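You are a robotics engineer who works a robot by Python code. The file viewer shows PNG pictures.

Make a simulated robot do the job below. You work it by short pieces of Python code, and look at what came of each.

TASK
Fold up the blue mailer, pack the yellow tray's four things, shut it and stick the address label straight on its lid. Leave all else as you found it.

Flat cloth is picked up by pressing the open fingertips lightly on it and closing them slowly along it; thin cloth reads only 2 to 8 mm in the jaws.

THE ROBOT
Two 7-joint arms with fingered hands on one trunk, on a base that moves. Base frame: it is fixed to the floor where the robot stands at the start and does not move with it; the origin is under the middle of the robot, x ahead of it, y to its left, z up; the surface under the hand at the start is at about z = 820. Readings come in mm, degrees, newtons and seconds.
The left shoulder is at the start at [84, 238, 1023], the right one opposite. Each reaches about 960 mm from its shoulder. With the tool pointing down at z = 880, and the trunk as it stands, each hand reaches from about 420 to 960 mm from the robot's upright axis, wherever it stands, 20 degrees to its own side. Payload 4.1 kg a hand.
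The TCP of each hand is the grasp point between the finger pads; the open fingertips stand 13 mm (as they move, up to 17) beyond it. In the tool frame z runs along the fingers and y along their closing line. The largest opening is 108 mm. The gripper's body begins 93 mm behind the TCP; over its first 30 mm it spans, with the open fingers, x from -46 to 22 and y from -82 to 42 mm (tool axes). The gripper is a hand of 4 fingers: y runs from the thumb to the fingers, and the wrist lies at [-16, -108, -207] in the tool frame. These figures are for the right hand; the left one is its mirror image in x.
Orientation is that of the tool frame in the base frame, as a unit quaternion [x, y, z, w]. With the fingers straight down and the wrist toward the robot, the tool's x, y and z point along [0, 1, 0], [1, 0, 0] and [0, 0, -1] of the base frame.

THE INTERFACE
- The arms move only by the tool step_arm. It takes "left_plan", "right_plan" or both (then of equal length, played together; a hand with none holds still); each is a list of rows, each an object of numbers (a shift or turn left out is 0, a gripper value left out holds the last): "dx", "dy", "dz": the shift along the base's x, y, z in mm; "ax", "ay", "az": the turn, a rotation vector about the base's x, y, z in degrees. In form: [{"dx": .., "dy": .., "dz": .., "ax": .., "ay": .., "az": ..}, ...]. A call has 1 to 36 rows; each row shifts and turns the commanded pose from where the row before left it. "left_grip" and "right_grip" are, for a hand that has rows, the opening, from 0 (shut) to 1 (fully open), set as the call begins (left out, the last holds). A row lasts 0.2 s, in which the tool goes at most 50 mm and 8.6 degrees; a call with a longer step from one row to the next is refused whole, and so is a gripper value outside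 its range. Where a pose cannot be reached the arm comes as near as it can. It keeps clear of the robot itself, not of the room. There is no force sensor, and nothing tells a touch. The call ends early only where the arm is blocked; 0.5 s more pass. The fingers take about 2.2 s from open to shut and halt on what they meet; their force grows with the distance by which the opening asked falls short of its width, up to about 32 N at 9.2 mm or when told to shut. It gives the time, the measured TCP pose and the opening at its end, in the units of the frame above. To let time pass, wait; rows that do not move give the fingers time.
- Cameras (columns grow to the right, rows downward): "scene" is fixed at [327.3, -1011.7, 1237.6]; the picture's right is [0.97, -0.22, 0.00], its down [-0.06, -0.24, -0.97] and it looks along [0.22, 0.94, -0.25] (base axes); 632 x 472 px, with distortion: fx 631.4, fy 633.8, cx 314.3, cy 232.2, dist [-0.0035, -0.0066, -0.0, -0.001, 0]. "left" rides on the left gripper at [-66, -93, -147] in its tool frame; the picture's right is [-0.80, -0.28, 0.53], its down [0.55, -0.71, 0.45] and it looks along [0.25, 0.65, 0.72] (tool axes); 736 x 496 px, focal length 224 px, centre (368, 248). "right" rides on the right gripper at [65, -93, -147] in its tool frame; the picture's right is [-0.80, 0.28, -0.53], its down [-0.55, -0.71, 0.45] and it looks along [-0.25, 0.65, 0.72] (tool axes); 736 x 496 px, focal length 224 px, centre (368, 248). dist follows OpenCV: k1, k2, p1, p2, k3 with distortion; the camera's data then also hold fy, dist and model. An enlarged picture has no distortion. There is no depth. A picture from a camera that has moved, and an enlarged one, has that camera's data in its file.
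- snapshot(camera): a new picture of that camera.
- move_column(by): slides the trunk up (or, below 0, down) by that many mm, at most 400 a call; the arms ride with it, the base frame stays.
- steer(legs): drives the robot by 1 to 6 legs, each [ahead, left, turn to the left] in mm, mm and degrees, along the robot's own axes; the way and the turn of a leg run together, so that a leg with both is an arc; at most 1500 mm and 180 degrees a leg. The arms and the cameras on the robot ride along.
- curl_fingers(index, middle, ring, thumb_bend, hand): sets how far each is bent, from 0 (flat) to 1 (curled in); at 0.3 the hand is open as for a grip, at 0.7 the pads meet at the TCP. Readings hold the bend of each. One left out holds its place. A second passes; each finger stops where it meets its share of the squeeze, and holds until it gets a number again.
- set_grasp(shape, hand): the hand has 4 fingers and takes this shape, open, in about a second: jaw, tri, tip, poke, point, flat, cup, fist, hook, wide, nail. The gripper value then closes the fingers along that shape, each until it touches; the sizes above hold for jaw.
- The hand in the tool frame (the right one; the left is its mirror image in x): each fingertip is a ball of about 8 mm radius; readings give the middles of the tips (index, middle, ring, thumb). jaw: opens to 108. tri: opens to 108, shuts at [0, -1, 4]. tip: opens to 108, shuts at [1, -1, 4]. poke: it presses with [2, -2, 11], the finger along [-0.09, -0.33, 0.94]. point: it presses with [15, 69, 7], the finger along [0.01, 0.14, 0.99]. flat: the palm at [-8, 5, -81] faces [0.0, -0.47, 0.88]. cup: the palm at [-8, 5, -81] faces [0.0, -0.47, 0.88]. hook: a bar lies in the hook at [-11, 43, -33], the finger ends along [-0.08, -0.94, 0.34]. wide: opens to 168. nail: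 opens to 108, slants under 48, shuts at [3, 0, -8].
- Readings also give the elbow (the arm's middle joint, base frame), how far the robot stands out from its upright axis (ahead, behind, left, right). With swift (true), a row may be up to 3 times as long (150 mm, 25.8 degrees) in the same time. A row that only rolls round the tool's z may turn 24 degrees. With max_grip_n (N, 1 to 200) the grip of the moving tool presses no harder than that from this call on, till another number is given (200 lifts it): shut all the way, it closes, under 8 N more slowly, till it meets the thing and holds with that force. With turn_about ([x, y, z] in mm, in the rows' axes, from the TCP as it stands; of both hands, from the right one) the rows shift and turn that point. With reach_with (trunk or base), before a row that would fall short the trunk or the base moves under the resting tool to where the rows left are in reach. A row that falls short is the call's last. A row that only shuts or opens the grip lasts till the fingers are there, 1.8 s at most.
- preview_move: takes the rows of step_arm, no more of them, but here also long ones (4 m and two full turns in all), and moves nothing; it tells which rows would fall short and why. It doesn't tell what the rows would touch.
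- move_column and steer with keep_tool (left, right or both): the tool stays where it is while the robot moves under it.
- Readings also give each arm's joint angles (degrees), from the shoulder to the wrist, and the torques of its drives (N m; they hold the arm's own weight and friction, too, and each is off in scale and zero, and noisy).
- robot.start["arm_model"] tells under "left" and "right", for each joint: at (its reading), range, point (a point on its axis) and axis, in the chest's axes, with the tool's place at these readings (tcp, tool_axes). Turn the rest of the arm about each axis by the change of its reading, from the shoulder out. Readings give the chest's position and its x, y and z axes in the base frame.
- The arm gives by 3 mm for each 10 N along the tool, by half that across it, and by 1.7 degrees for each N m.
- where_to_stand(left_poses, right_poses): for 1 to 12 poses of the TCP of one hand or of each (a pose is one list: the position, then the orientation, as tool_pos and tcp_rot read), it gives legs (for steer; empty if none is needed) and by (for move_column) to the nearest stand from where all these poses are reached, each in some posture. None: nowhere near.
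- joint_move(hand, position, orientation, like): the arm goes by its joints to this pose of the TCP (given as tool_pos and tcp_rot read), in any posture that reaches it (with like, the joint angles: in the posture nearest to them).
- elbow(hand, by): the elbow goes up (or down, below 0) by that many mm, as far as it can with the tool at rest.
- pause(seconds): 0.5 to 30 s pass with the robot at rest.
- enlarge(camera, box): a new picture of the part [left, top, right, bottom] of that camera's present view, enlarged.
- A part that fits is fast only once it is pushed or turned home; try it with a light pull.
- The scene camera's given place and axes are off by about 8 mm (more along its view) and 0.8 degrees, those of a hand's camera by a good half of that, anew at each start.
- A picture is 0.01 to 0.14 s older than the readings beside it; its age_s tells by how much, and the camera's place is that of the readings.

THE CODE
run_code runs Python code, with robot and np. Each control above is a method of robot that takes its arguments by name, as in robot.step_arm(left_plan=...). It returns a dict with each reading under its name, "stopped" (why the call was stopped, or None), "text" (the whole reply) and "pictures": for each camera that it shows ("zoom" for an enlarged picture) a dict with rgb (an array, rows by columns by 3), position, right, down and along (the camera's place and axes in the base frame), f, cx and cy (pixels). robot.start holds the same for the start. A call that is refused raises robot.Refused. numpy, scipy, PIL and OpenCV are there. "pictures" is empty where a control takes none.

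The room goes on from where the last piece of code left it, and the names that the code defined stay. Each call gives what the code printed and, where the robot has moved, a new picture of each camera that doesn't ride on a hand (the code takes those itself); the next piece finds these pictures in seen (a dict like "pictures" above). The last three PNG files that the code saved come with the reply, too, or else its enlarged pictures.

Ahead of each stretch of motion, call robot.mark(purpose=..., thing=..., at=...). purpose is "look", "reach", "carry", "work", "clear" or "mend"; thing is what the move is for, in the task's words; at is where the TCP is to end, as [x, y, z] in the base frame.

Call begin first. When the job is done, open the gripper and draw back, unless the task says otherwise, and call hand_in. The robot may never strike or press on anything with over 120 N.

Request:
begin()

```text
The code runs in /workdir/runs/start0.
clock: 0.0
left_tool_pos: [520.3, 430.7, 1047.9]
left_tcp_rot: [0.707, 0.707, -0.002, 0.001]
left_gripper_width: 107.8
left_shape: jaw
left_bend: [0.3, 0.3, 0.3, 0.3]
left_fingertips: [[-8.7, 60.8, 4.0], [10.5, 61.8, 3.8], [28.0, 61.9, 0.4], [6.7, -61.3, 1.6]]
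left_joint angles: [38.4, 82.2, 6.3, 124.9, 84.1, -101.5, 44.2]
left_joint torques: [12.82, 14.16, 7.12, -0.9, -1.24, 0.64, 0.08]
left_elbow: [204.9, 601.8, 1026.6]
right_tool_pos: [556.9, -72.8, 1096.8]
right_tcp_rot: [0.707, 0.707, -0.001, 0.0]
right_gripper_width: 107.6
right_shape: jaw
right_bend: [0.3, 0.3, 0.3, 0.3]
right_fingertips: [[9.1, 61.0, 4.1], [-9.9, 62.1, 4.7], [-28.4, 61.8, -0.5], [-6.9, -61.2, 2.2]]
right_joint angles: [103.4, 53.4, -53.4, 99.2, -99.5, 101.9, -114.1]
right_joint torques: [27.34, 8.32, 7.71, -3.34, -0.12, -0.6, 0.09]
right_elbow: [400.3, -400.0, 1192.4]
trunk travel left (down, up): [-525.0, 415.0]
robot x, y, heading: [0.3, -0.0, 0.0]
stands out: [639.0, 289.0, 683.0, 475.0]
chest position: [3.7, 0.6, 1017.5]
chest axes: [[1.0, 0.0, -0.0036], [0.0, 1.0, -0.0013], [0.0036, 0.0013, 1.0]]
at 0 s; pictures: scene
```

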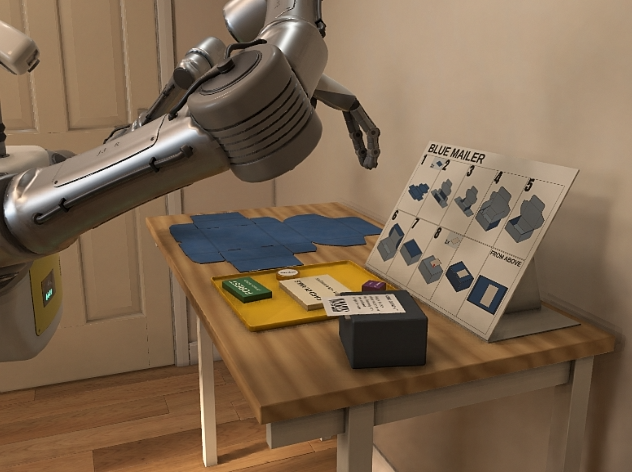

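```python
from PIL import Image
import cv2, json
print(robot.start.keys())
print(robot.start['arm_model'])
def save(p,name,scale=1):
    im=Image.fromarray(p['rgb'])
    if scale!=1: im=im.resize((int(im.width*scale),int(im.height*scale)),Image.LANCZOS)
    im.save(name)
L0=robot.snapshot(camera='left')['pictures']['left']
R0=robot.snapshot(camera='right')['pictures']['right']
print({k:v for k,v in L0.items() if k!='rgb'})
print({k:v for k,v in R0.items() if k!='rgb'})
save(L0,'l0.png',2);save(R0,'r0.png',2)
z=robot.enlarge(camera='scene',box=[355,130,595,350])['pictures']['zoom']
print({k:v for k,v in z.items() if k!='rgb'}, z['rgb'].shape)
save(z,'z.png',2)
```

```text
dict_keys(['stopped', 'text', 'clock', 'left_tool_pos', 'left_tcp_rot', 'left_gripper_width', 'left_shape', 'left_bend', 'left_fingertips', 'left_joint angles', 'left_joint torques', 'left_elbow', 'right_tool_pos', 'right_tcp_rot', 'right_gripper_width', 'right_shape', 'right_bend', 'right_fingertips', 'right_joint angles', 'right_joint torques', 'right_elbow', 'trunk travel left (down, up)', 'robot x, y, heading', 'stands out', 'chest position', 'chest axes', 'pictures', 'arm_model'])
{'left': {'at': [38.36, 82.19, 6.26, 124.89, 84.07, -101.53, 44.22], 'range': [[-66.0, 170.0], [-23.0, 147.0], [-147.0, 147.0], [2.0, 144.0], [-164.0, 164.0], [-115.0, 115.0], [-172.0, 172.0]], 'point': [[66.3, 164.4, 0.8], [79.8, 236.6, 5.4], [109.9, 347.3, 0.0], [202.8, 600.5, 9.0], [268.7, 550.2, 81.7], [402.9, 443.3, 240.4], [436.3, 443.3, 196.7]], 'axis': [[0.0011, -0.955, -0.2967], [0.782, -0.1842, 0.5955], [-0.2624, -0.9638, 0.0465], [0.6473, -0.2116, -0.7323], [-0.4369, 0.6843, -0.5839], [-0.5544, -0.716, -0.4243], [-0.6068, -0.0013, 0.7949]], 'slides': [False, False, False, False, False, False, False], 'tcp': [512.4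, 427.4, 34.1], 'tool_axes': [[0.0, 1.0, 0.0016], [1.0, -0.0001, 0.0062], [0.0062, 0.0016, -1.0]]}, 'right': {'at': [103.38, 53.4, -53.39, 99.19, -99.53, 101.88, -114.09], 'range': [[-66.0, 170.0], [-23.0, 147.0], [-147.0, 147.0], [2.0, 144.0], [-164.0, 164.0], [-115.0, 115.0], [-172.0, 172.0]], 'point': [[66.3, -167.0, 0.3], [87.4, -232.7, 25.9], [177.4, -291.2, 66.7], [397.6, -401.9, 176.7], [443.9, -319.3, 233.1], [439.8, -92.2, 288.4], [473.2, -92.1, 244.7]], 'axis': [[-0.0011, -0.9557, 0.2943], [0.2347, -0.2863, -0.9289], [0.7837, -0.5096, 0.3551], [-0.5314, -0.2541, 0.8082], [0.1924, 0.8929, 0.4072], [-0.7257, 0.4087, -0.5534], [0.6068, 0.0011, -0.7949]], 'slides': [False, False, False, False, False, False, False], 'tcp': [549.3, -75.7, 82.2], 'tool_axes': [[-0.0002, 1.0, 0.0012], [1.0, 0.0002, 0.0063], [0.0063, 0.0012, -1.0]]}}
{'position': array([ 427.9,  364.4, 1194. ]), 'right': array([-0.2833, -0.7974, -0.5329]), 'down': array([-0.7055,  0.5496, -0.4474]), 'along': array([ 0.6496,  0.2492, -0.7182]), 'f': 223.6, 'cx': 368.0, 'cy': 248.0, 'age_s': 0.041}
{'position': array([ 463.9,   -5.5, 1243.4]), 'right': array([ 0.2826, -0.7969,  0.5338]), 'down': array([-0.7065, -0.5494, -0.4461]), 'along': array([ 0.6488, -0.2511, -0.7184]), 'f': 223.6, 'cx': 368.0, 'cy': 248.0, 'age_s': 0.036}
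{'position': array([  327.3, -1011.7,  1237.6]), 'right': array([ 0.9749, -0.2226,  0.    ]), 'down': array([-0.0552, -0.2419, -0.9687]), 'along': array([ 0.2157,  0.9444, -0.2481]), 'f': 1358.6, 'cx': -30.7, 'cy': 219.3, 'age_s': 0.041} (472, 632, 3)
at 0 s; pictures: l0.png, r0.png, z.png
```

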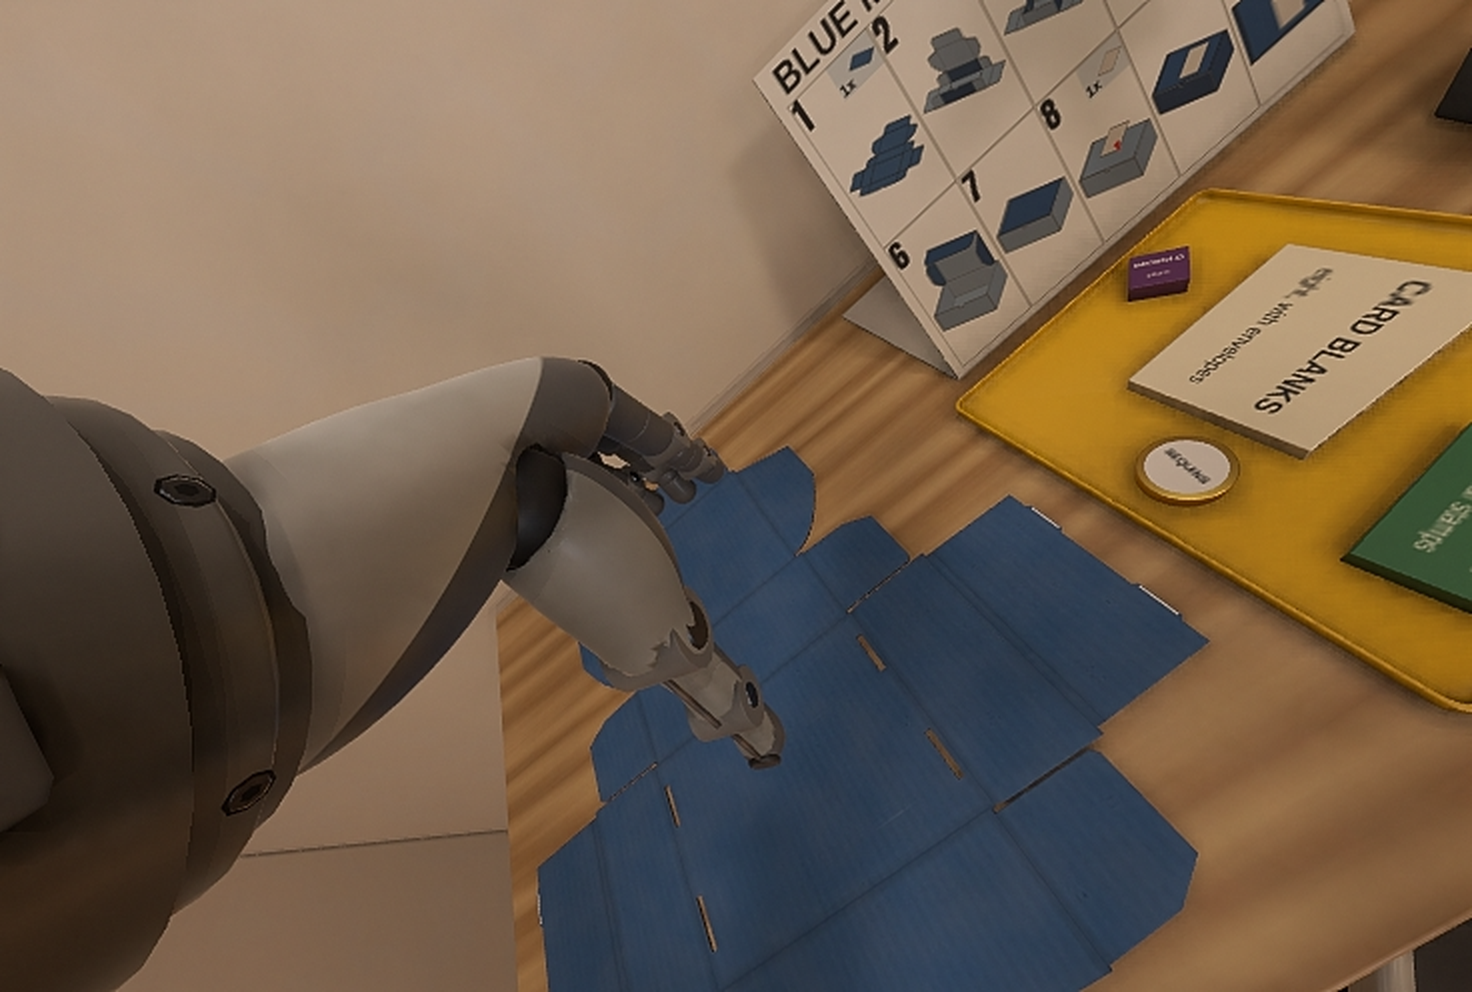

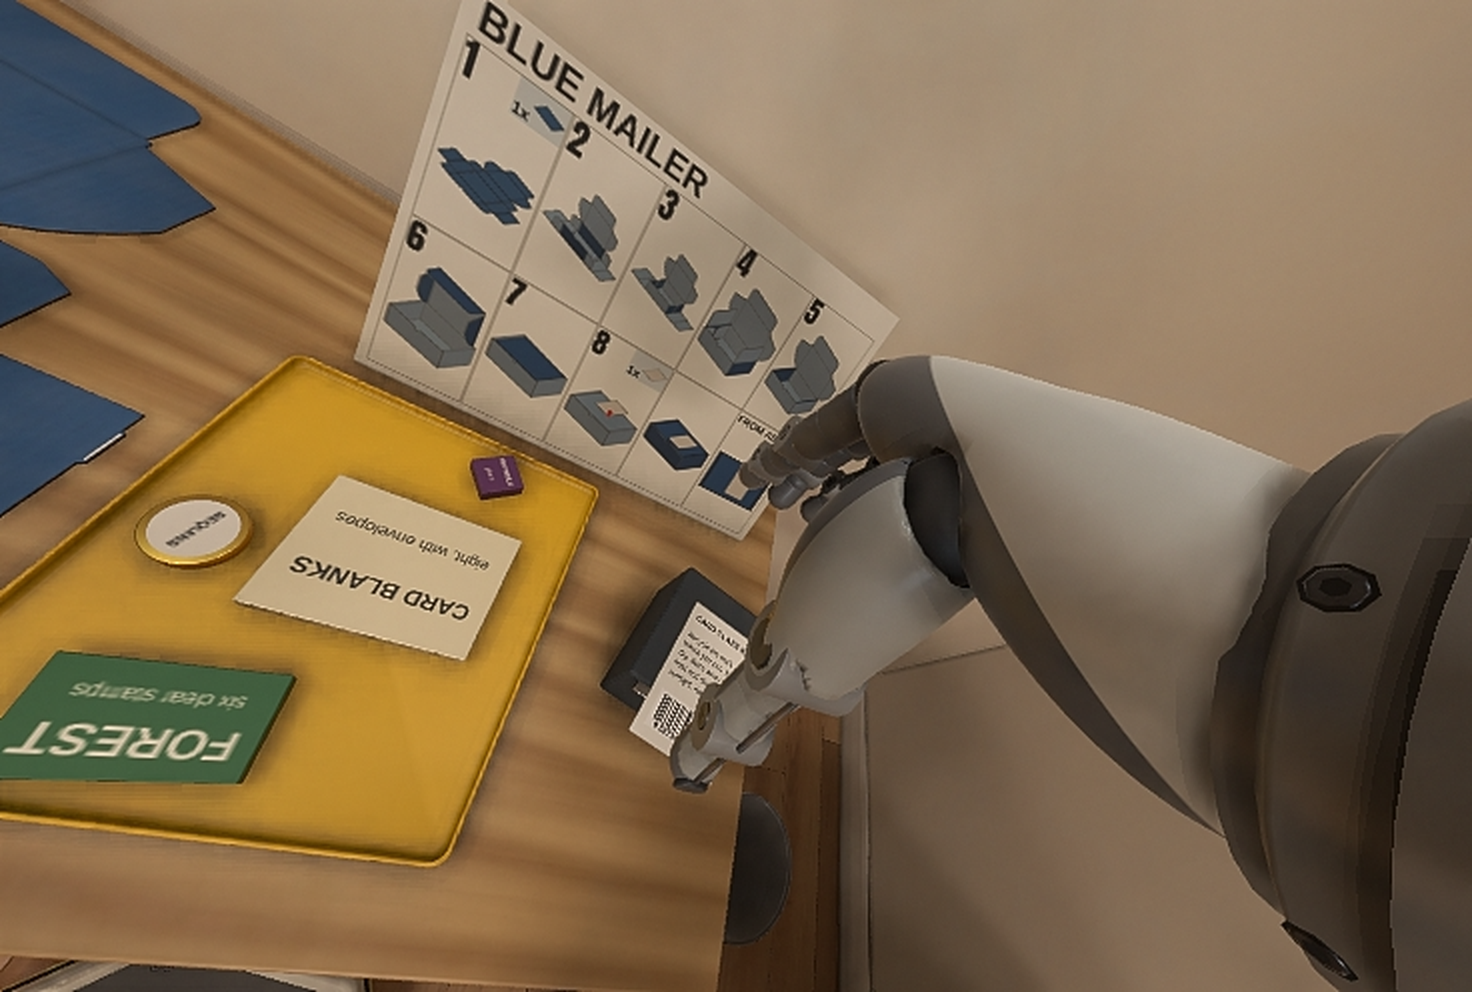

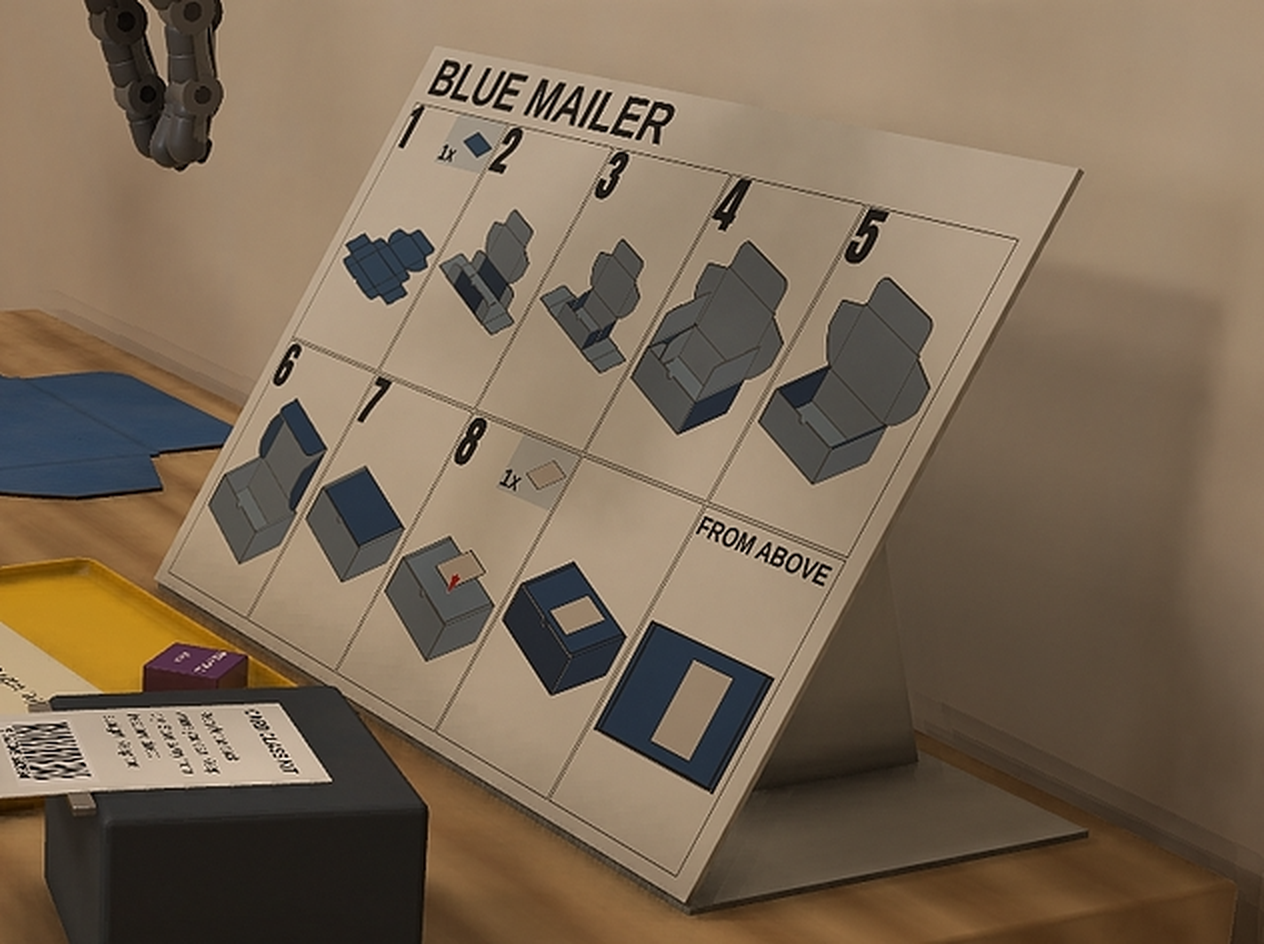

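```python
def ray(p,u,v):
    d=np.array(p['along'])+np.array(p['right'])*(u-p['cx'])/p['f']+np.array(p['down'])*(v-p['cy'])/p.get('fy',p['f'])
    return d/np.linalg.norm(d)
def bp(p,u,v,z):
    d=ray(p,u,v);o=np.array(p['position']);return o+d*(z-o[2])/d[2]
def proj(p,P):
    P=np.asarray(P,float);d=P-np.array(p['position'])
    a=d@np.array(p['along'])
    return np.stack([p['cx']+p['f']*(d@np.array(p['right']))/a,p['cy']+p.get('fy',p['f'])*(d@np.array(p['down']))/a],-1)
def tri(obs):
    A=np.zeros((3,3));b=np.zeros(3)
    for p,u,v in obs:
        d=ray(p,u,v);M=np.eye(3)-np.outer(d,d);A+=M;b+=M@np.array(p['position'])
    X=np.linalg.solve(A,b)
    return X,[np.round(proj(p,X)-[u,v],1) for p,u,v in obs]
def zoom(cam,box):
    return robot.enlarge(camera=cam,box=[int(b) for b in box])['pictures']['zoom']
def snap(cam): return robot.snapshot(camera=cam)['pictures'][cam]
z1=zoom('right',[170,10,330,200]);save(z1,'z1.png',2)
z2=zoom('right',[270,90,450,280]);save(z2,'z2.png',2)
z3=zoom('left',[410,0,600,180]);save(z3,'z3.png',2)
```

```text
at 0 s; pictures: z1.png, z2.png, z3.png
```

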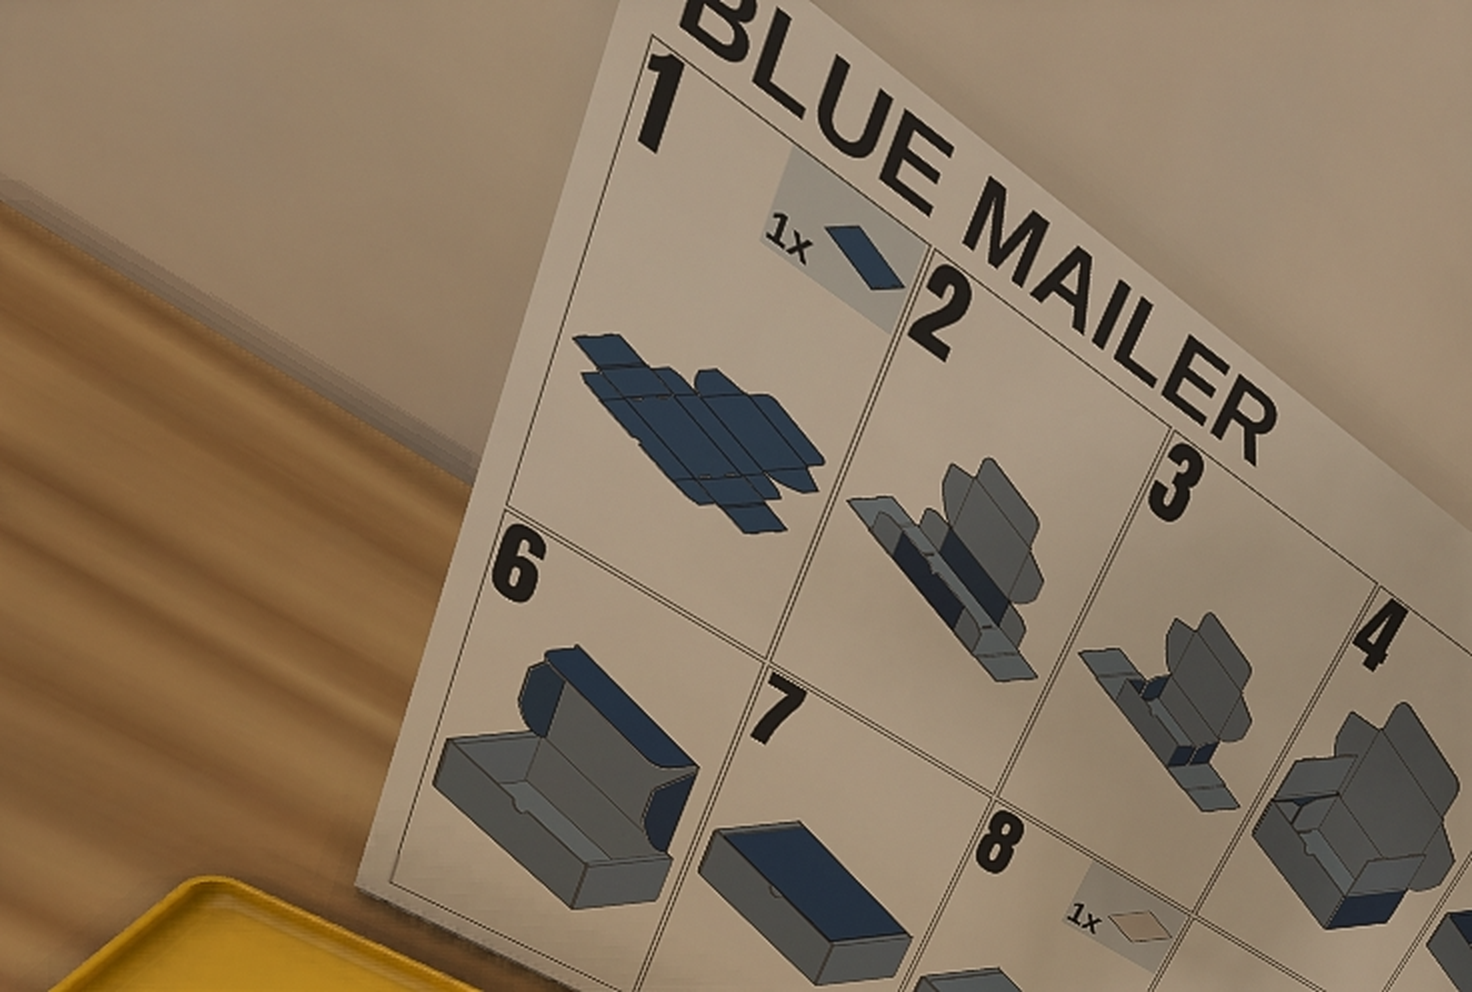

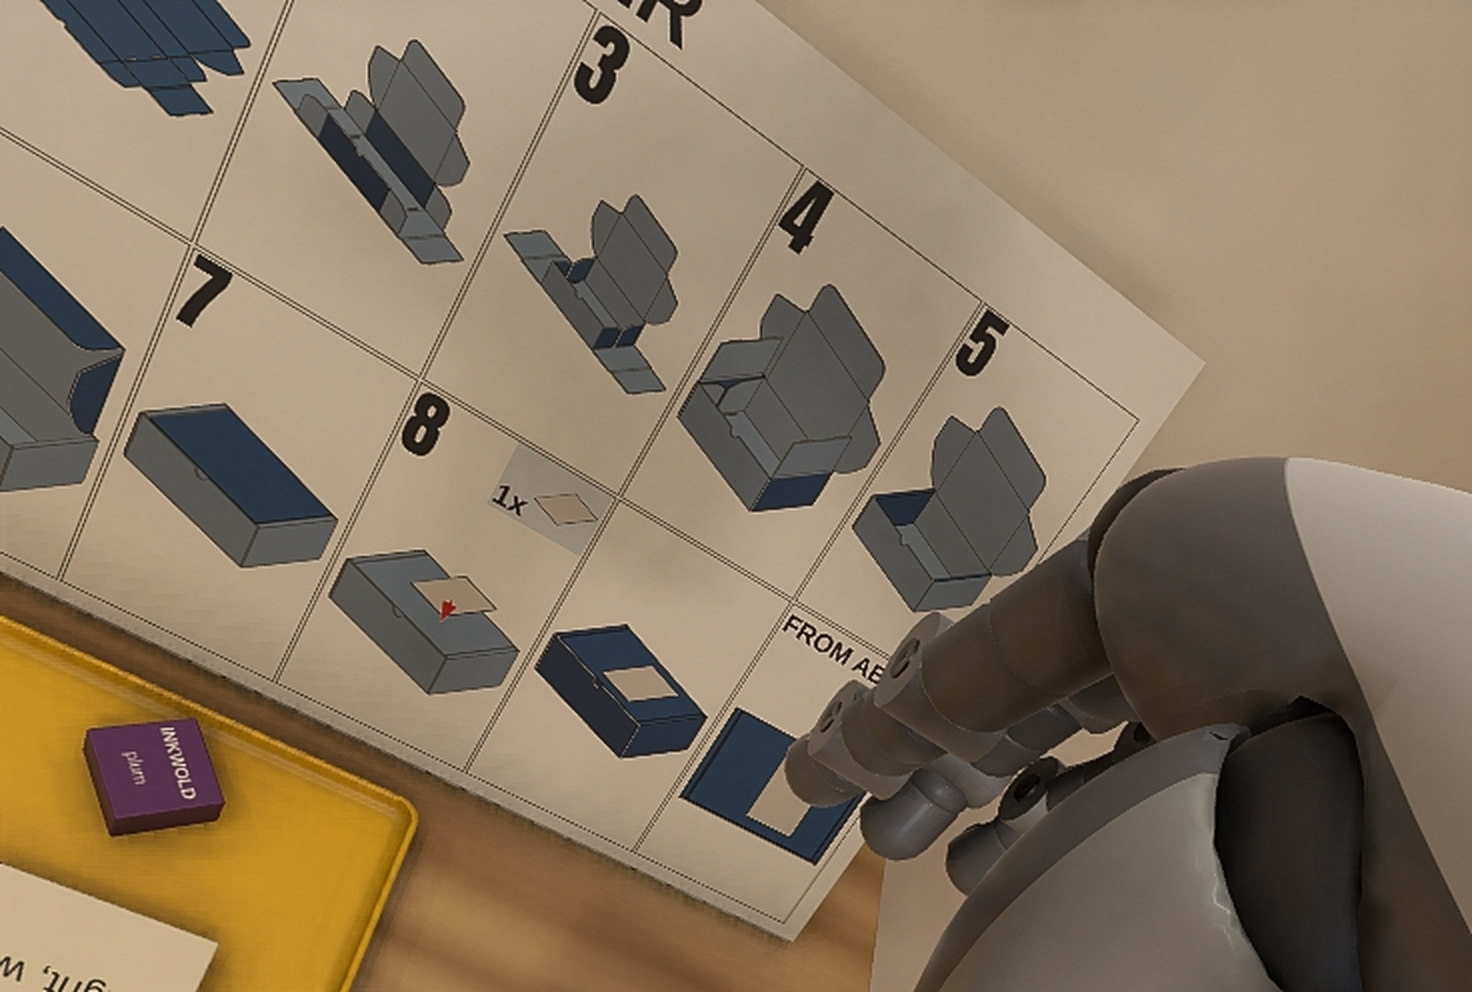

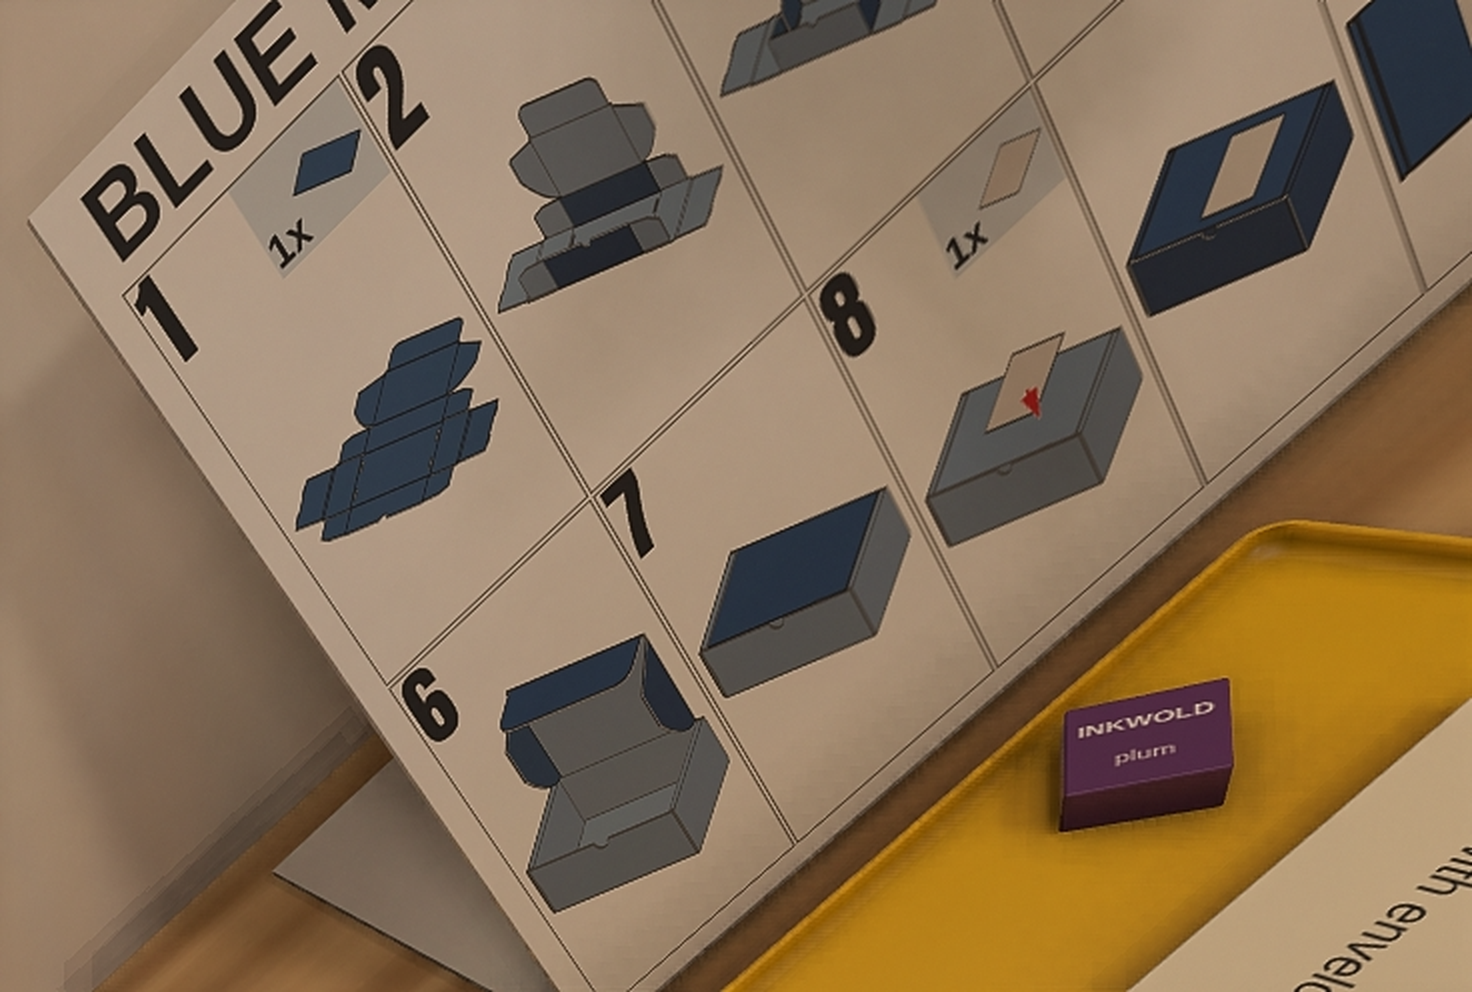

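```python
def tiles(cam,box=None,mag=4):
    W,H=(632,472) if cam=='scene' else (736,496)
    if box is None: box=[0,0,W,H]
    w,h=W//mag,H//mag
    out=[]
    xs=np.arange(box[0],box[2],w-6); ys=np.arange(box[1],box[3],h-6)
    for y in ys:
        for x in xs:
            x=min(x,W-w);y_=min(y,H-h)
            out.append(zoom(cam,[x,y_,x+w,y_+h]))
    return out
def warp(ps,P):
    img=np.zeros(P.shape[:2]+(3,),np.uint8)
    for p in ps:
        uv=proj(p,P).astype(np.float32)
        h,w=p['rgb'].shape[:2]
        a=(P-np.array(p['position']))@np.array(p['along'])
        m=(uv[...,0]>1)&(uv[...,0]<w-2)&(uv[...,1]>1)&(uv[...,1]<h-2)&(a>0)
        if not m.any(): continue
        im=cv2.remap(np.ascontiguousarray(p['rgb']),uv[...,0]-0.5,uv[...,1]-0.5,cv2.INTER_LINEAR)
        img[m]=im[m]
    return img
def ortho(ps,x0,x1,y0,y1,z,s=2,name=None,grid=50,gain=1.3):
    # up = +x, left = +y
    xs=x1-(np.arange(int((x1-x0)*s))+0.5)/s; ys=y1-(np.arange(int((y1-y0)*s))+0.5)/s
    P=np.stack([xs[:,None]+0*ys[None,:],ys[None,:]+0*xs[:,None],np.full((len(xs),len(ys)),float(z))],-1)
    img=np.clip(warp(ps,P)*float(gain),0,255).astype(np.uint8)
    if grid:
        ov=img.copy()
        for x in range(int(np.ceil(x0/grid))*grid,int(x1)+1,grid):
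            r=int((x1-x)*s);cv2.line(ov,(0,r),(img.shape[1],r),(255,255,255),1);cv2.putText(img,str(x),(2,r-2),0,0.45,(255,255,0),1);cv2.putText(ov,str(x),(2,r-2),0,0.45,(255,255,0),1)
        for y in range(int(np.ceil(y0/grid))*grid,int(y1)+1,grid):
            c=int((y1-y)*s);cv2.line(ov,(c,0),(c,img.shape[0]),(255,255,255),1);cv2.putText(img,str(y),(c+2,12),0,0.45,(255,255,0),1);cv2.putText(ov,str(y),(c+2,12),0,0.45,(255,255,0),1)
        img=cv2.addWeighted(img,0.75,ov,0.25,0)
    if name: Image.fromarray(img).save(name)
    return img
import time
t=time.time()
TL=tiles('left',[230,0,736,496],4)
TR=tiles('right',[0,0,460,496],4)
TS=tiles('scene',[130,130,630,440],5)
print(time.time()-t)
ortho(TL,350,1000,-50,750,821,s=1.8,name='o1.png')
ortho(TR,350,1000,-400,400,821,s=1.8,name='o2.png')
ortho(TS,350,1000,-400,750,821,s=1.3,name='o3.png')
print(robot.snapshot(camera='left')['text'])
```

```text
32.98006343841553
taken
at 0 s; pictures: o1.png, o2.png, o3.png
```

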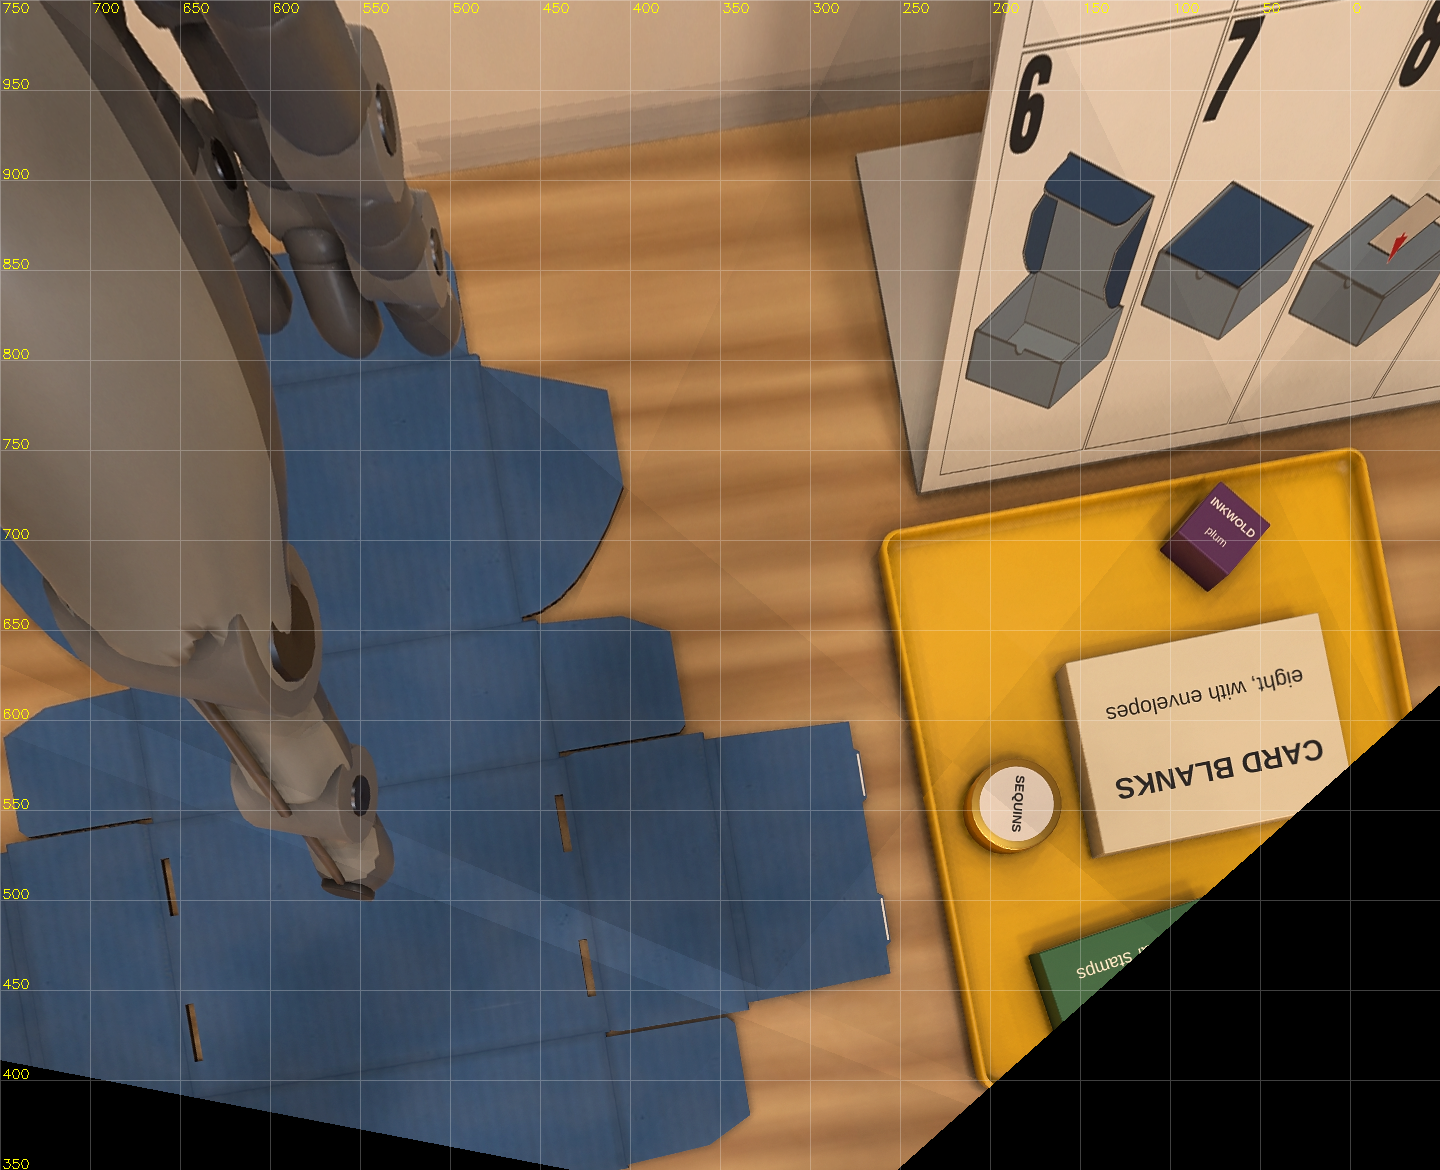

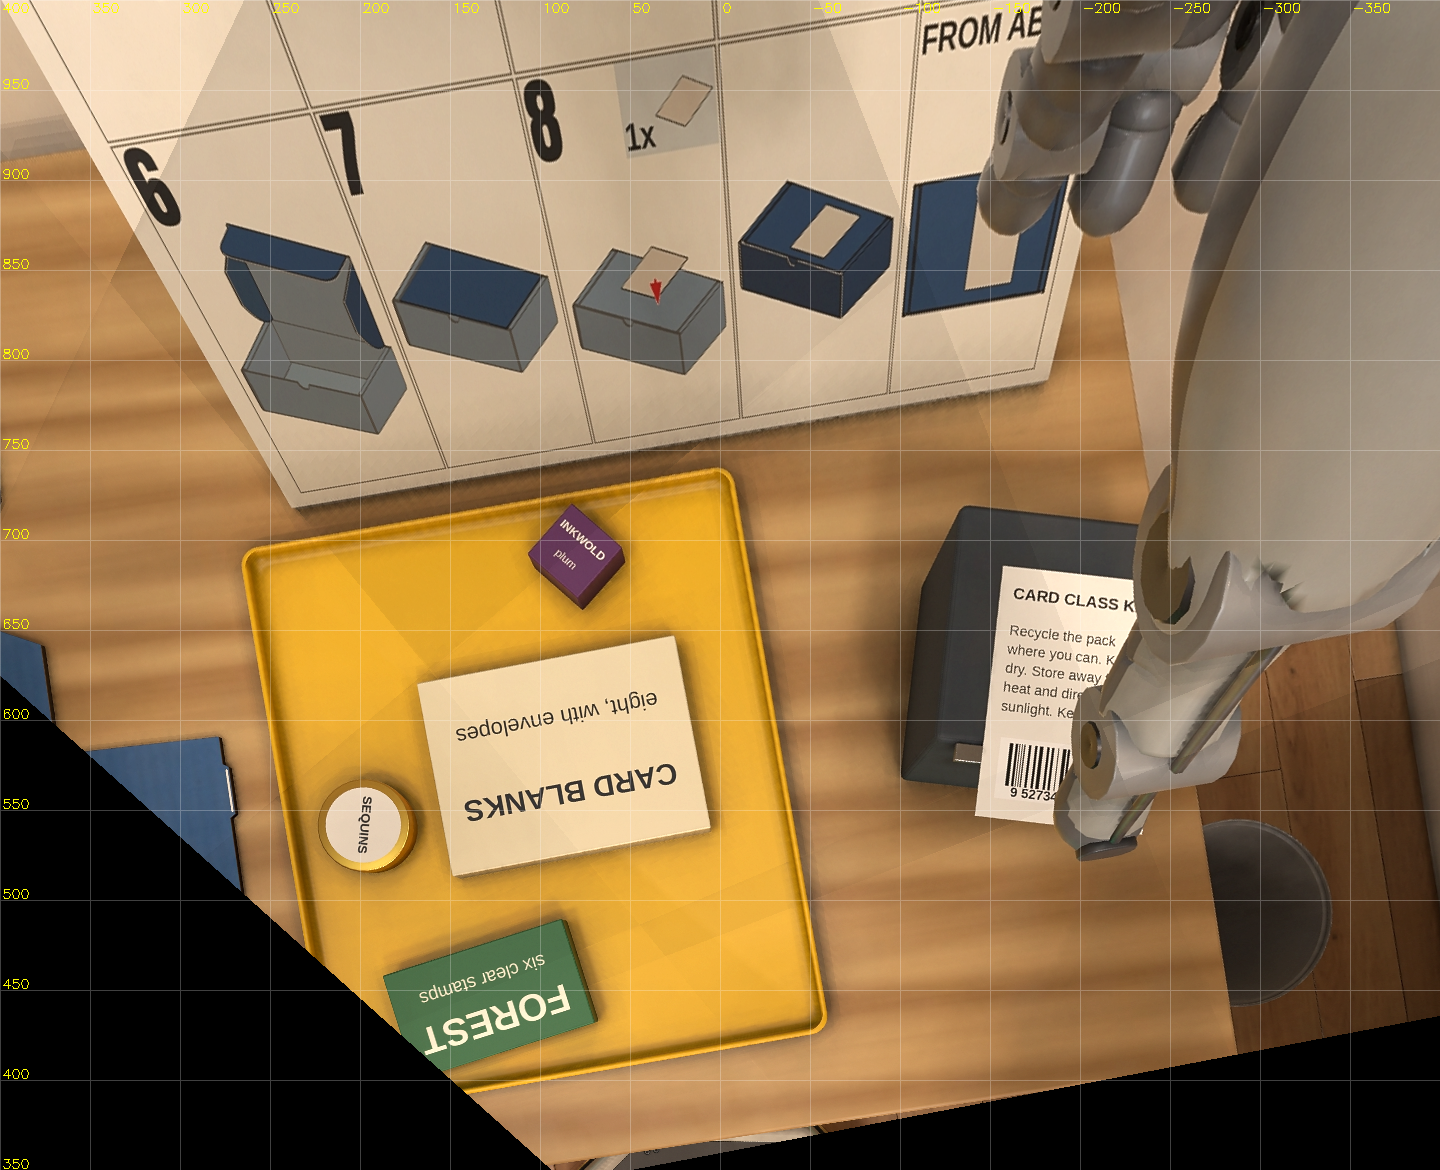

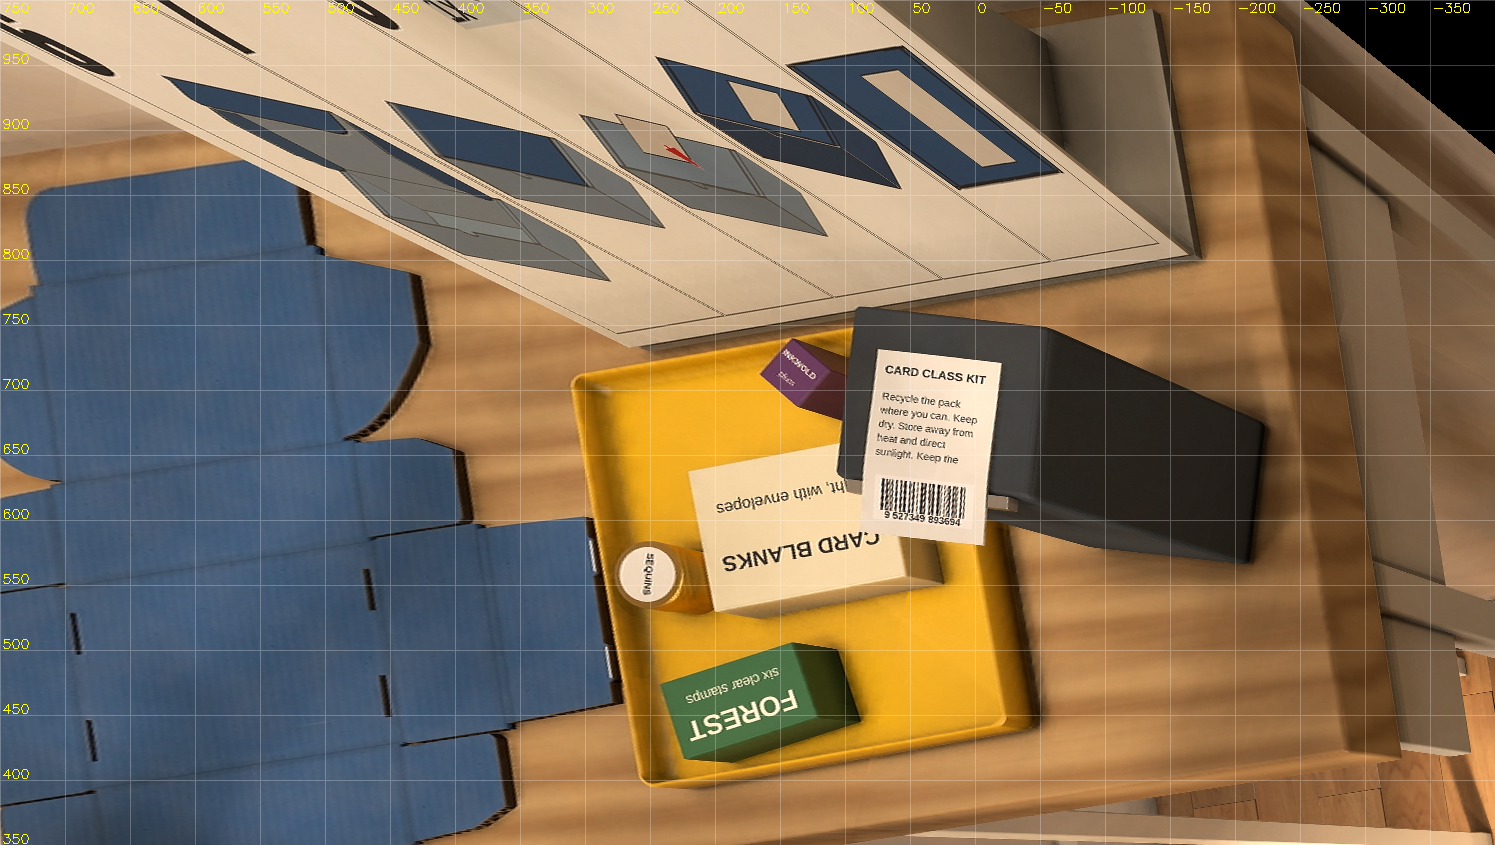

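```python
ortho(TL,280,920,220,900,822,s=2,name='o1.png')
TS2=tiles('scene',[130,190,400,290],6)
ortho(TS2,250,950,220,1000,822,s=1.8,name='o2.png')
z=zoom('scene',[135,180,395,300]);save(z,'z.png',2.3)
```

```text
at 0 s; pictures: o1.png, o2.png, z.png
```

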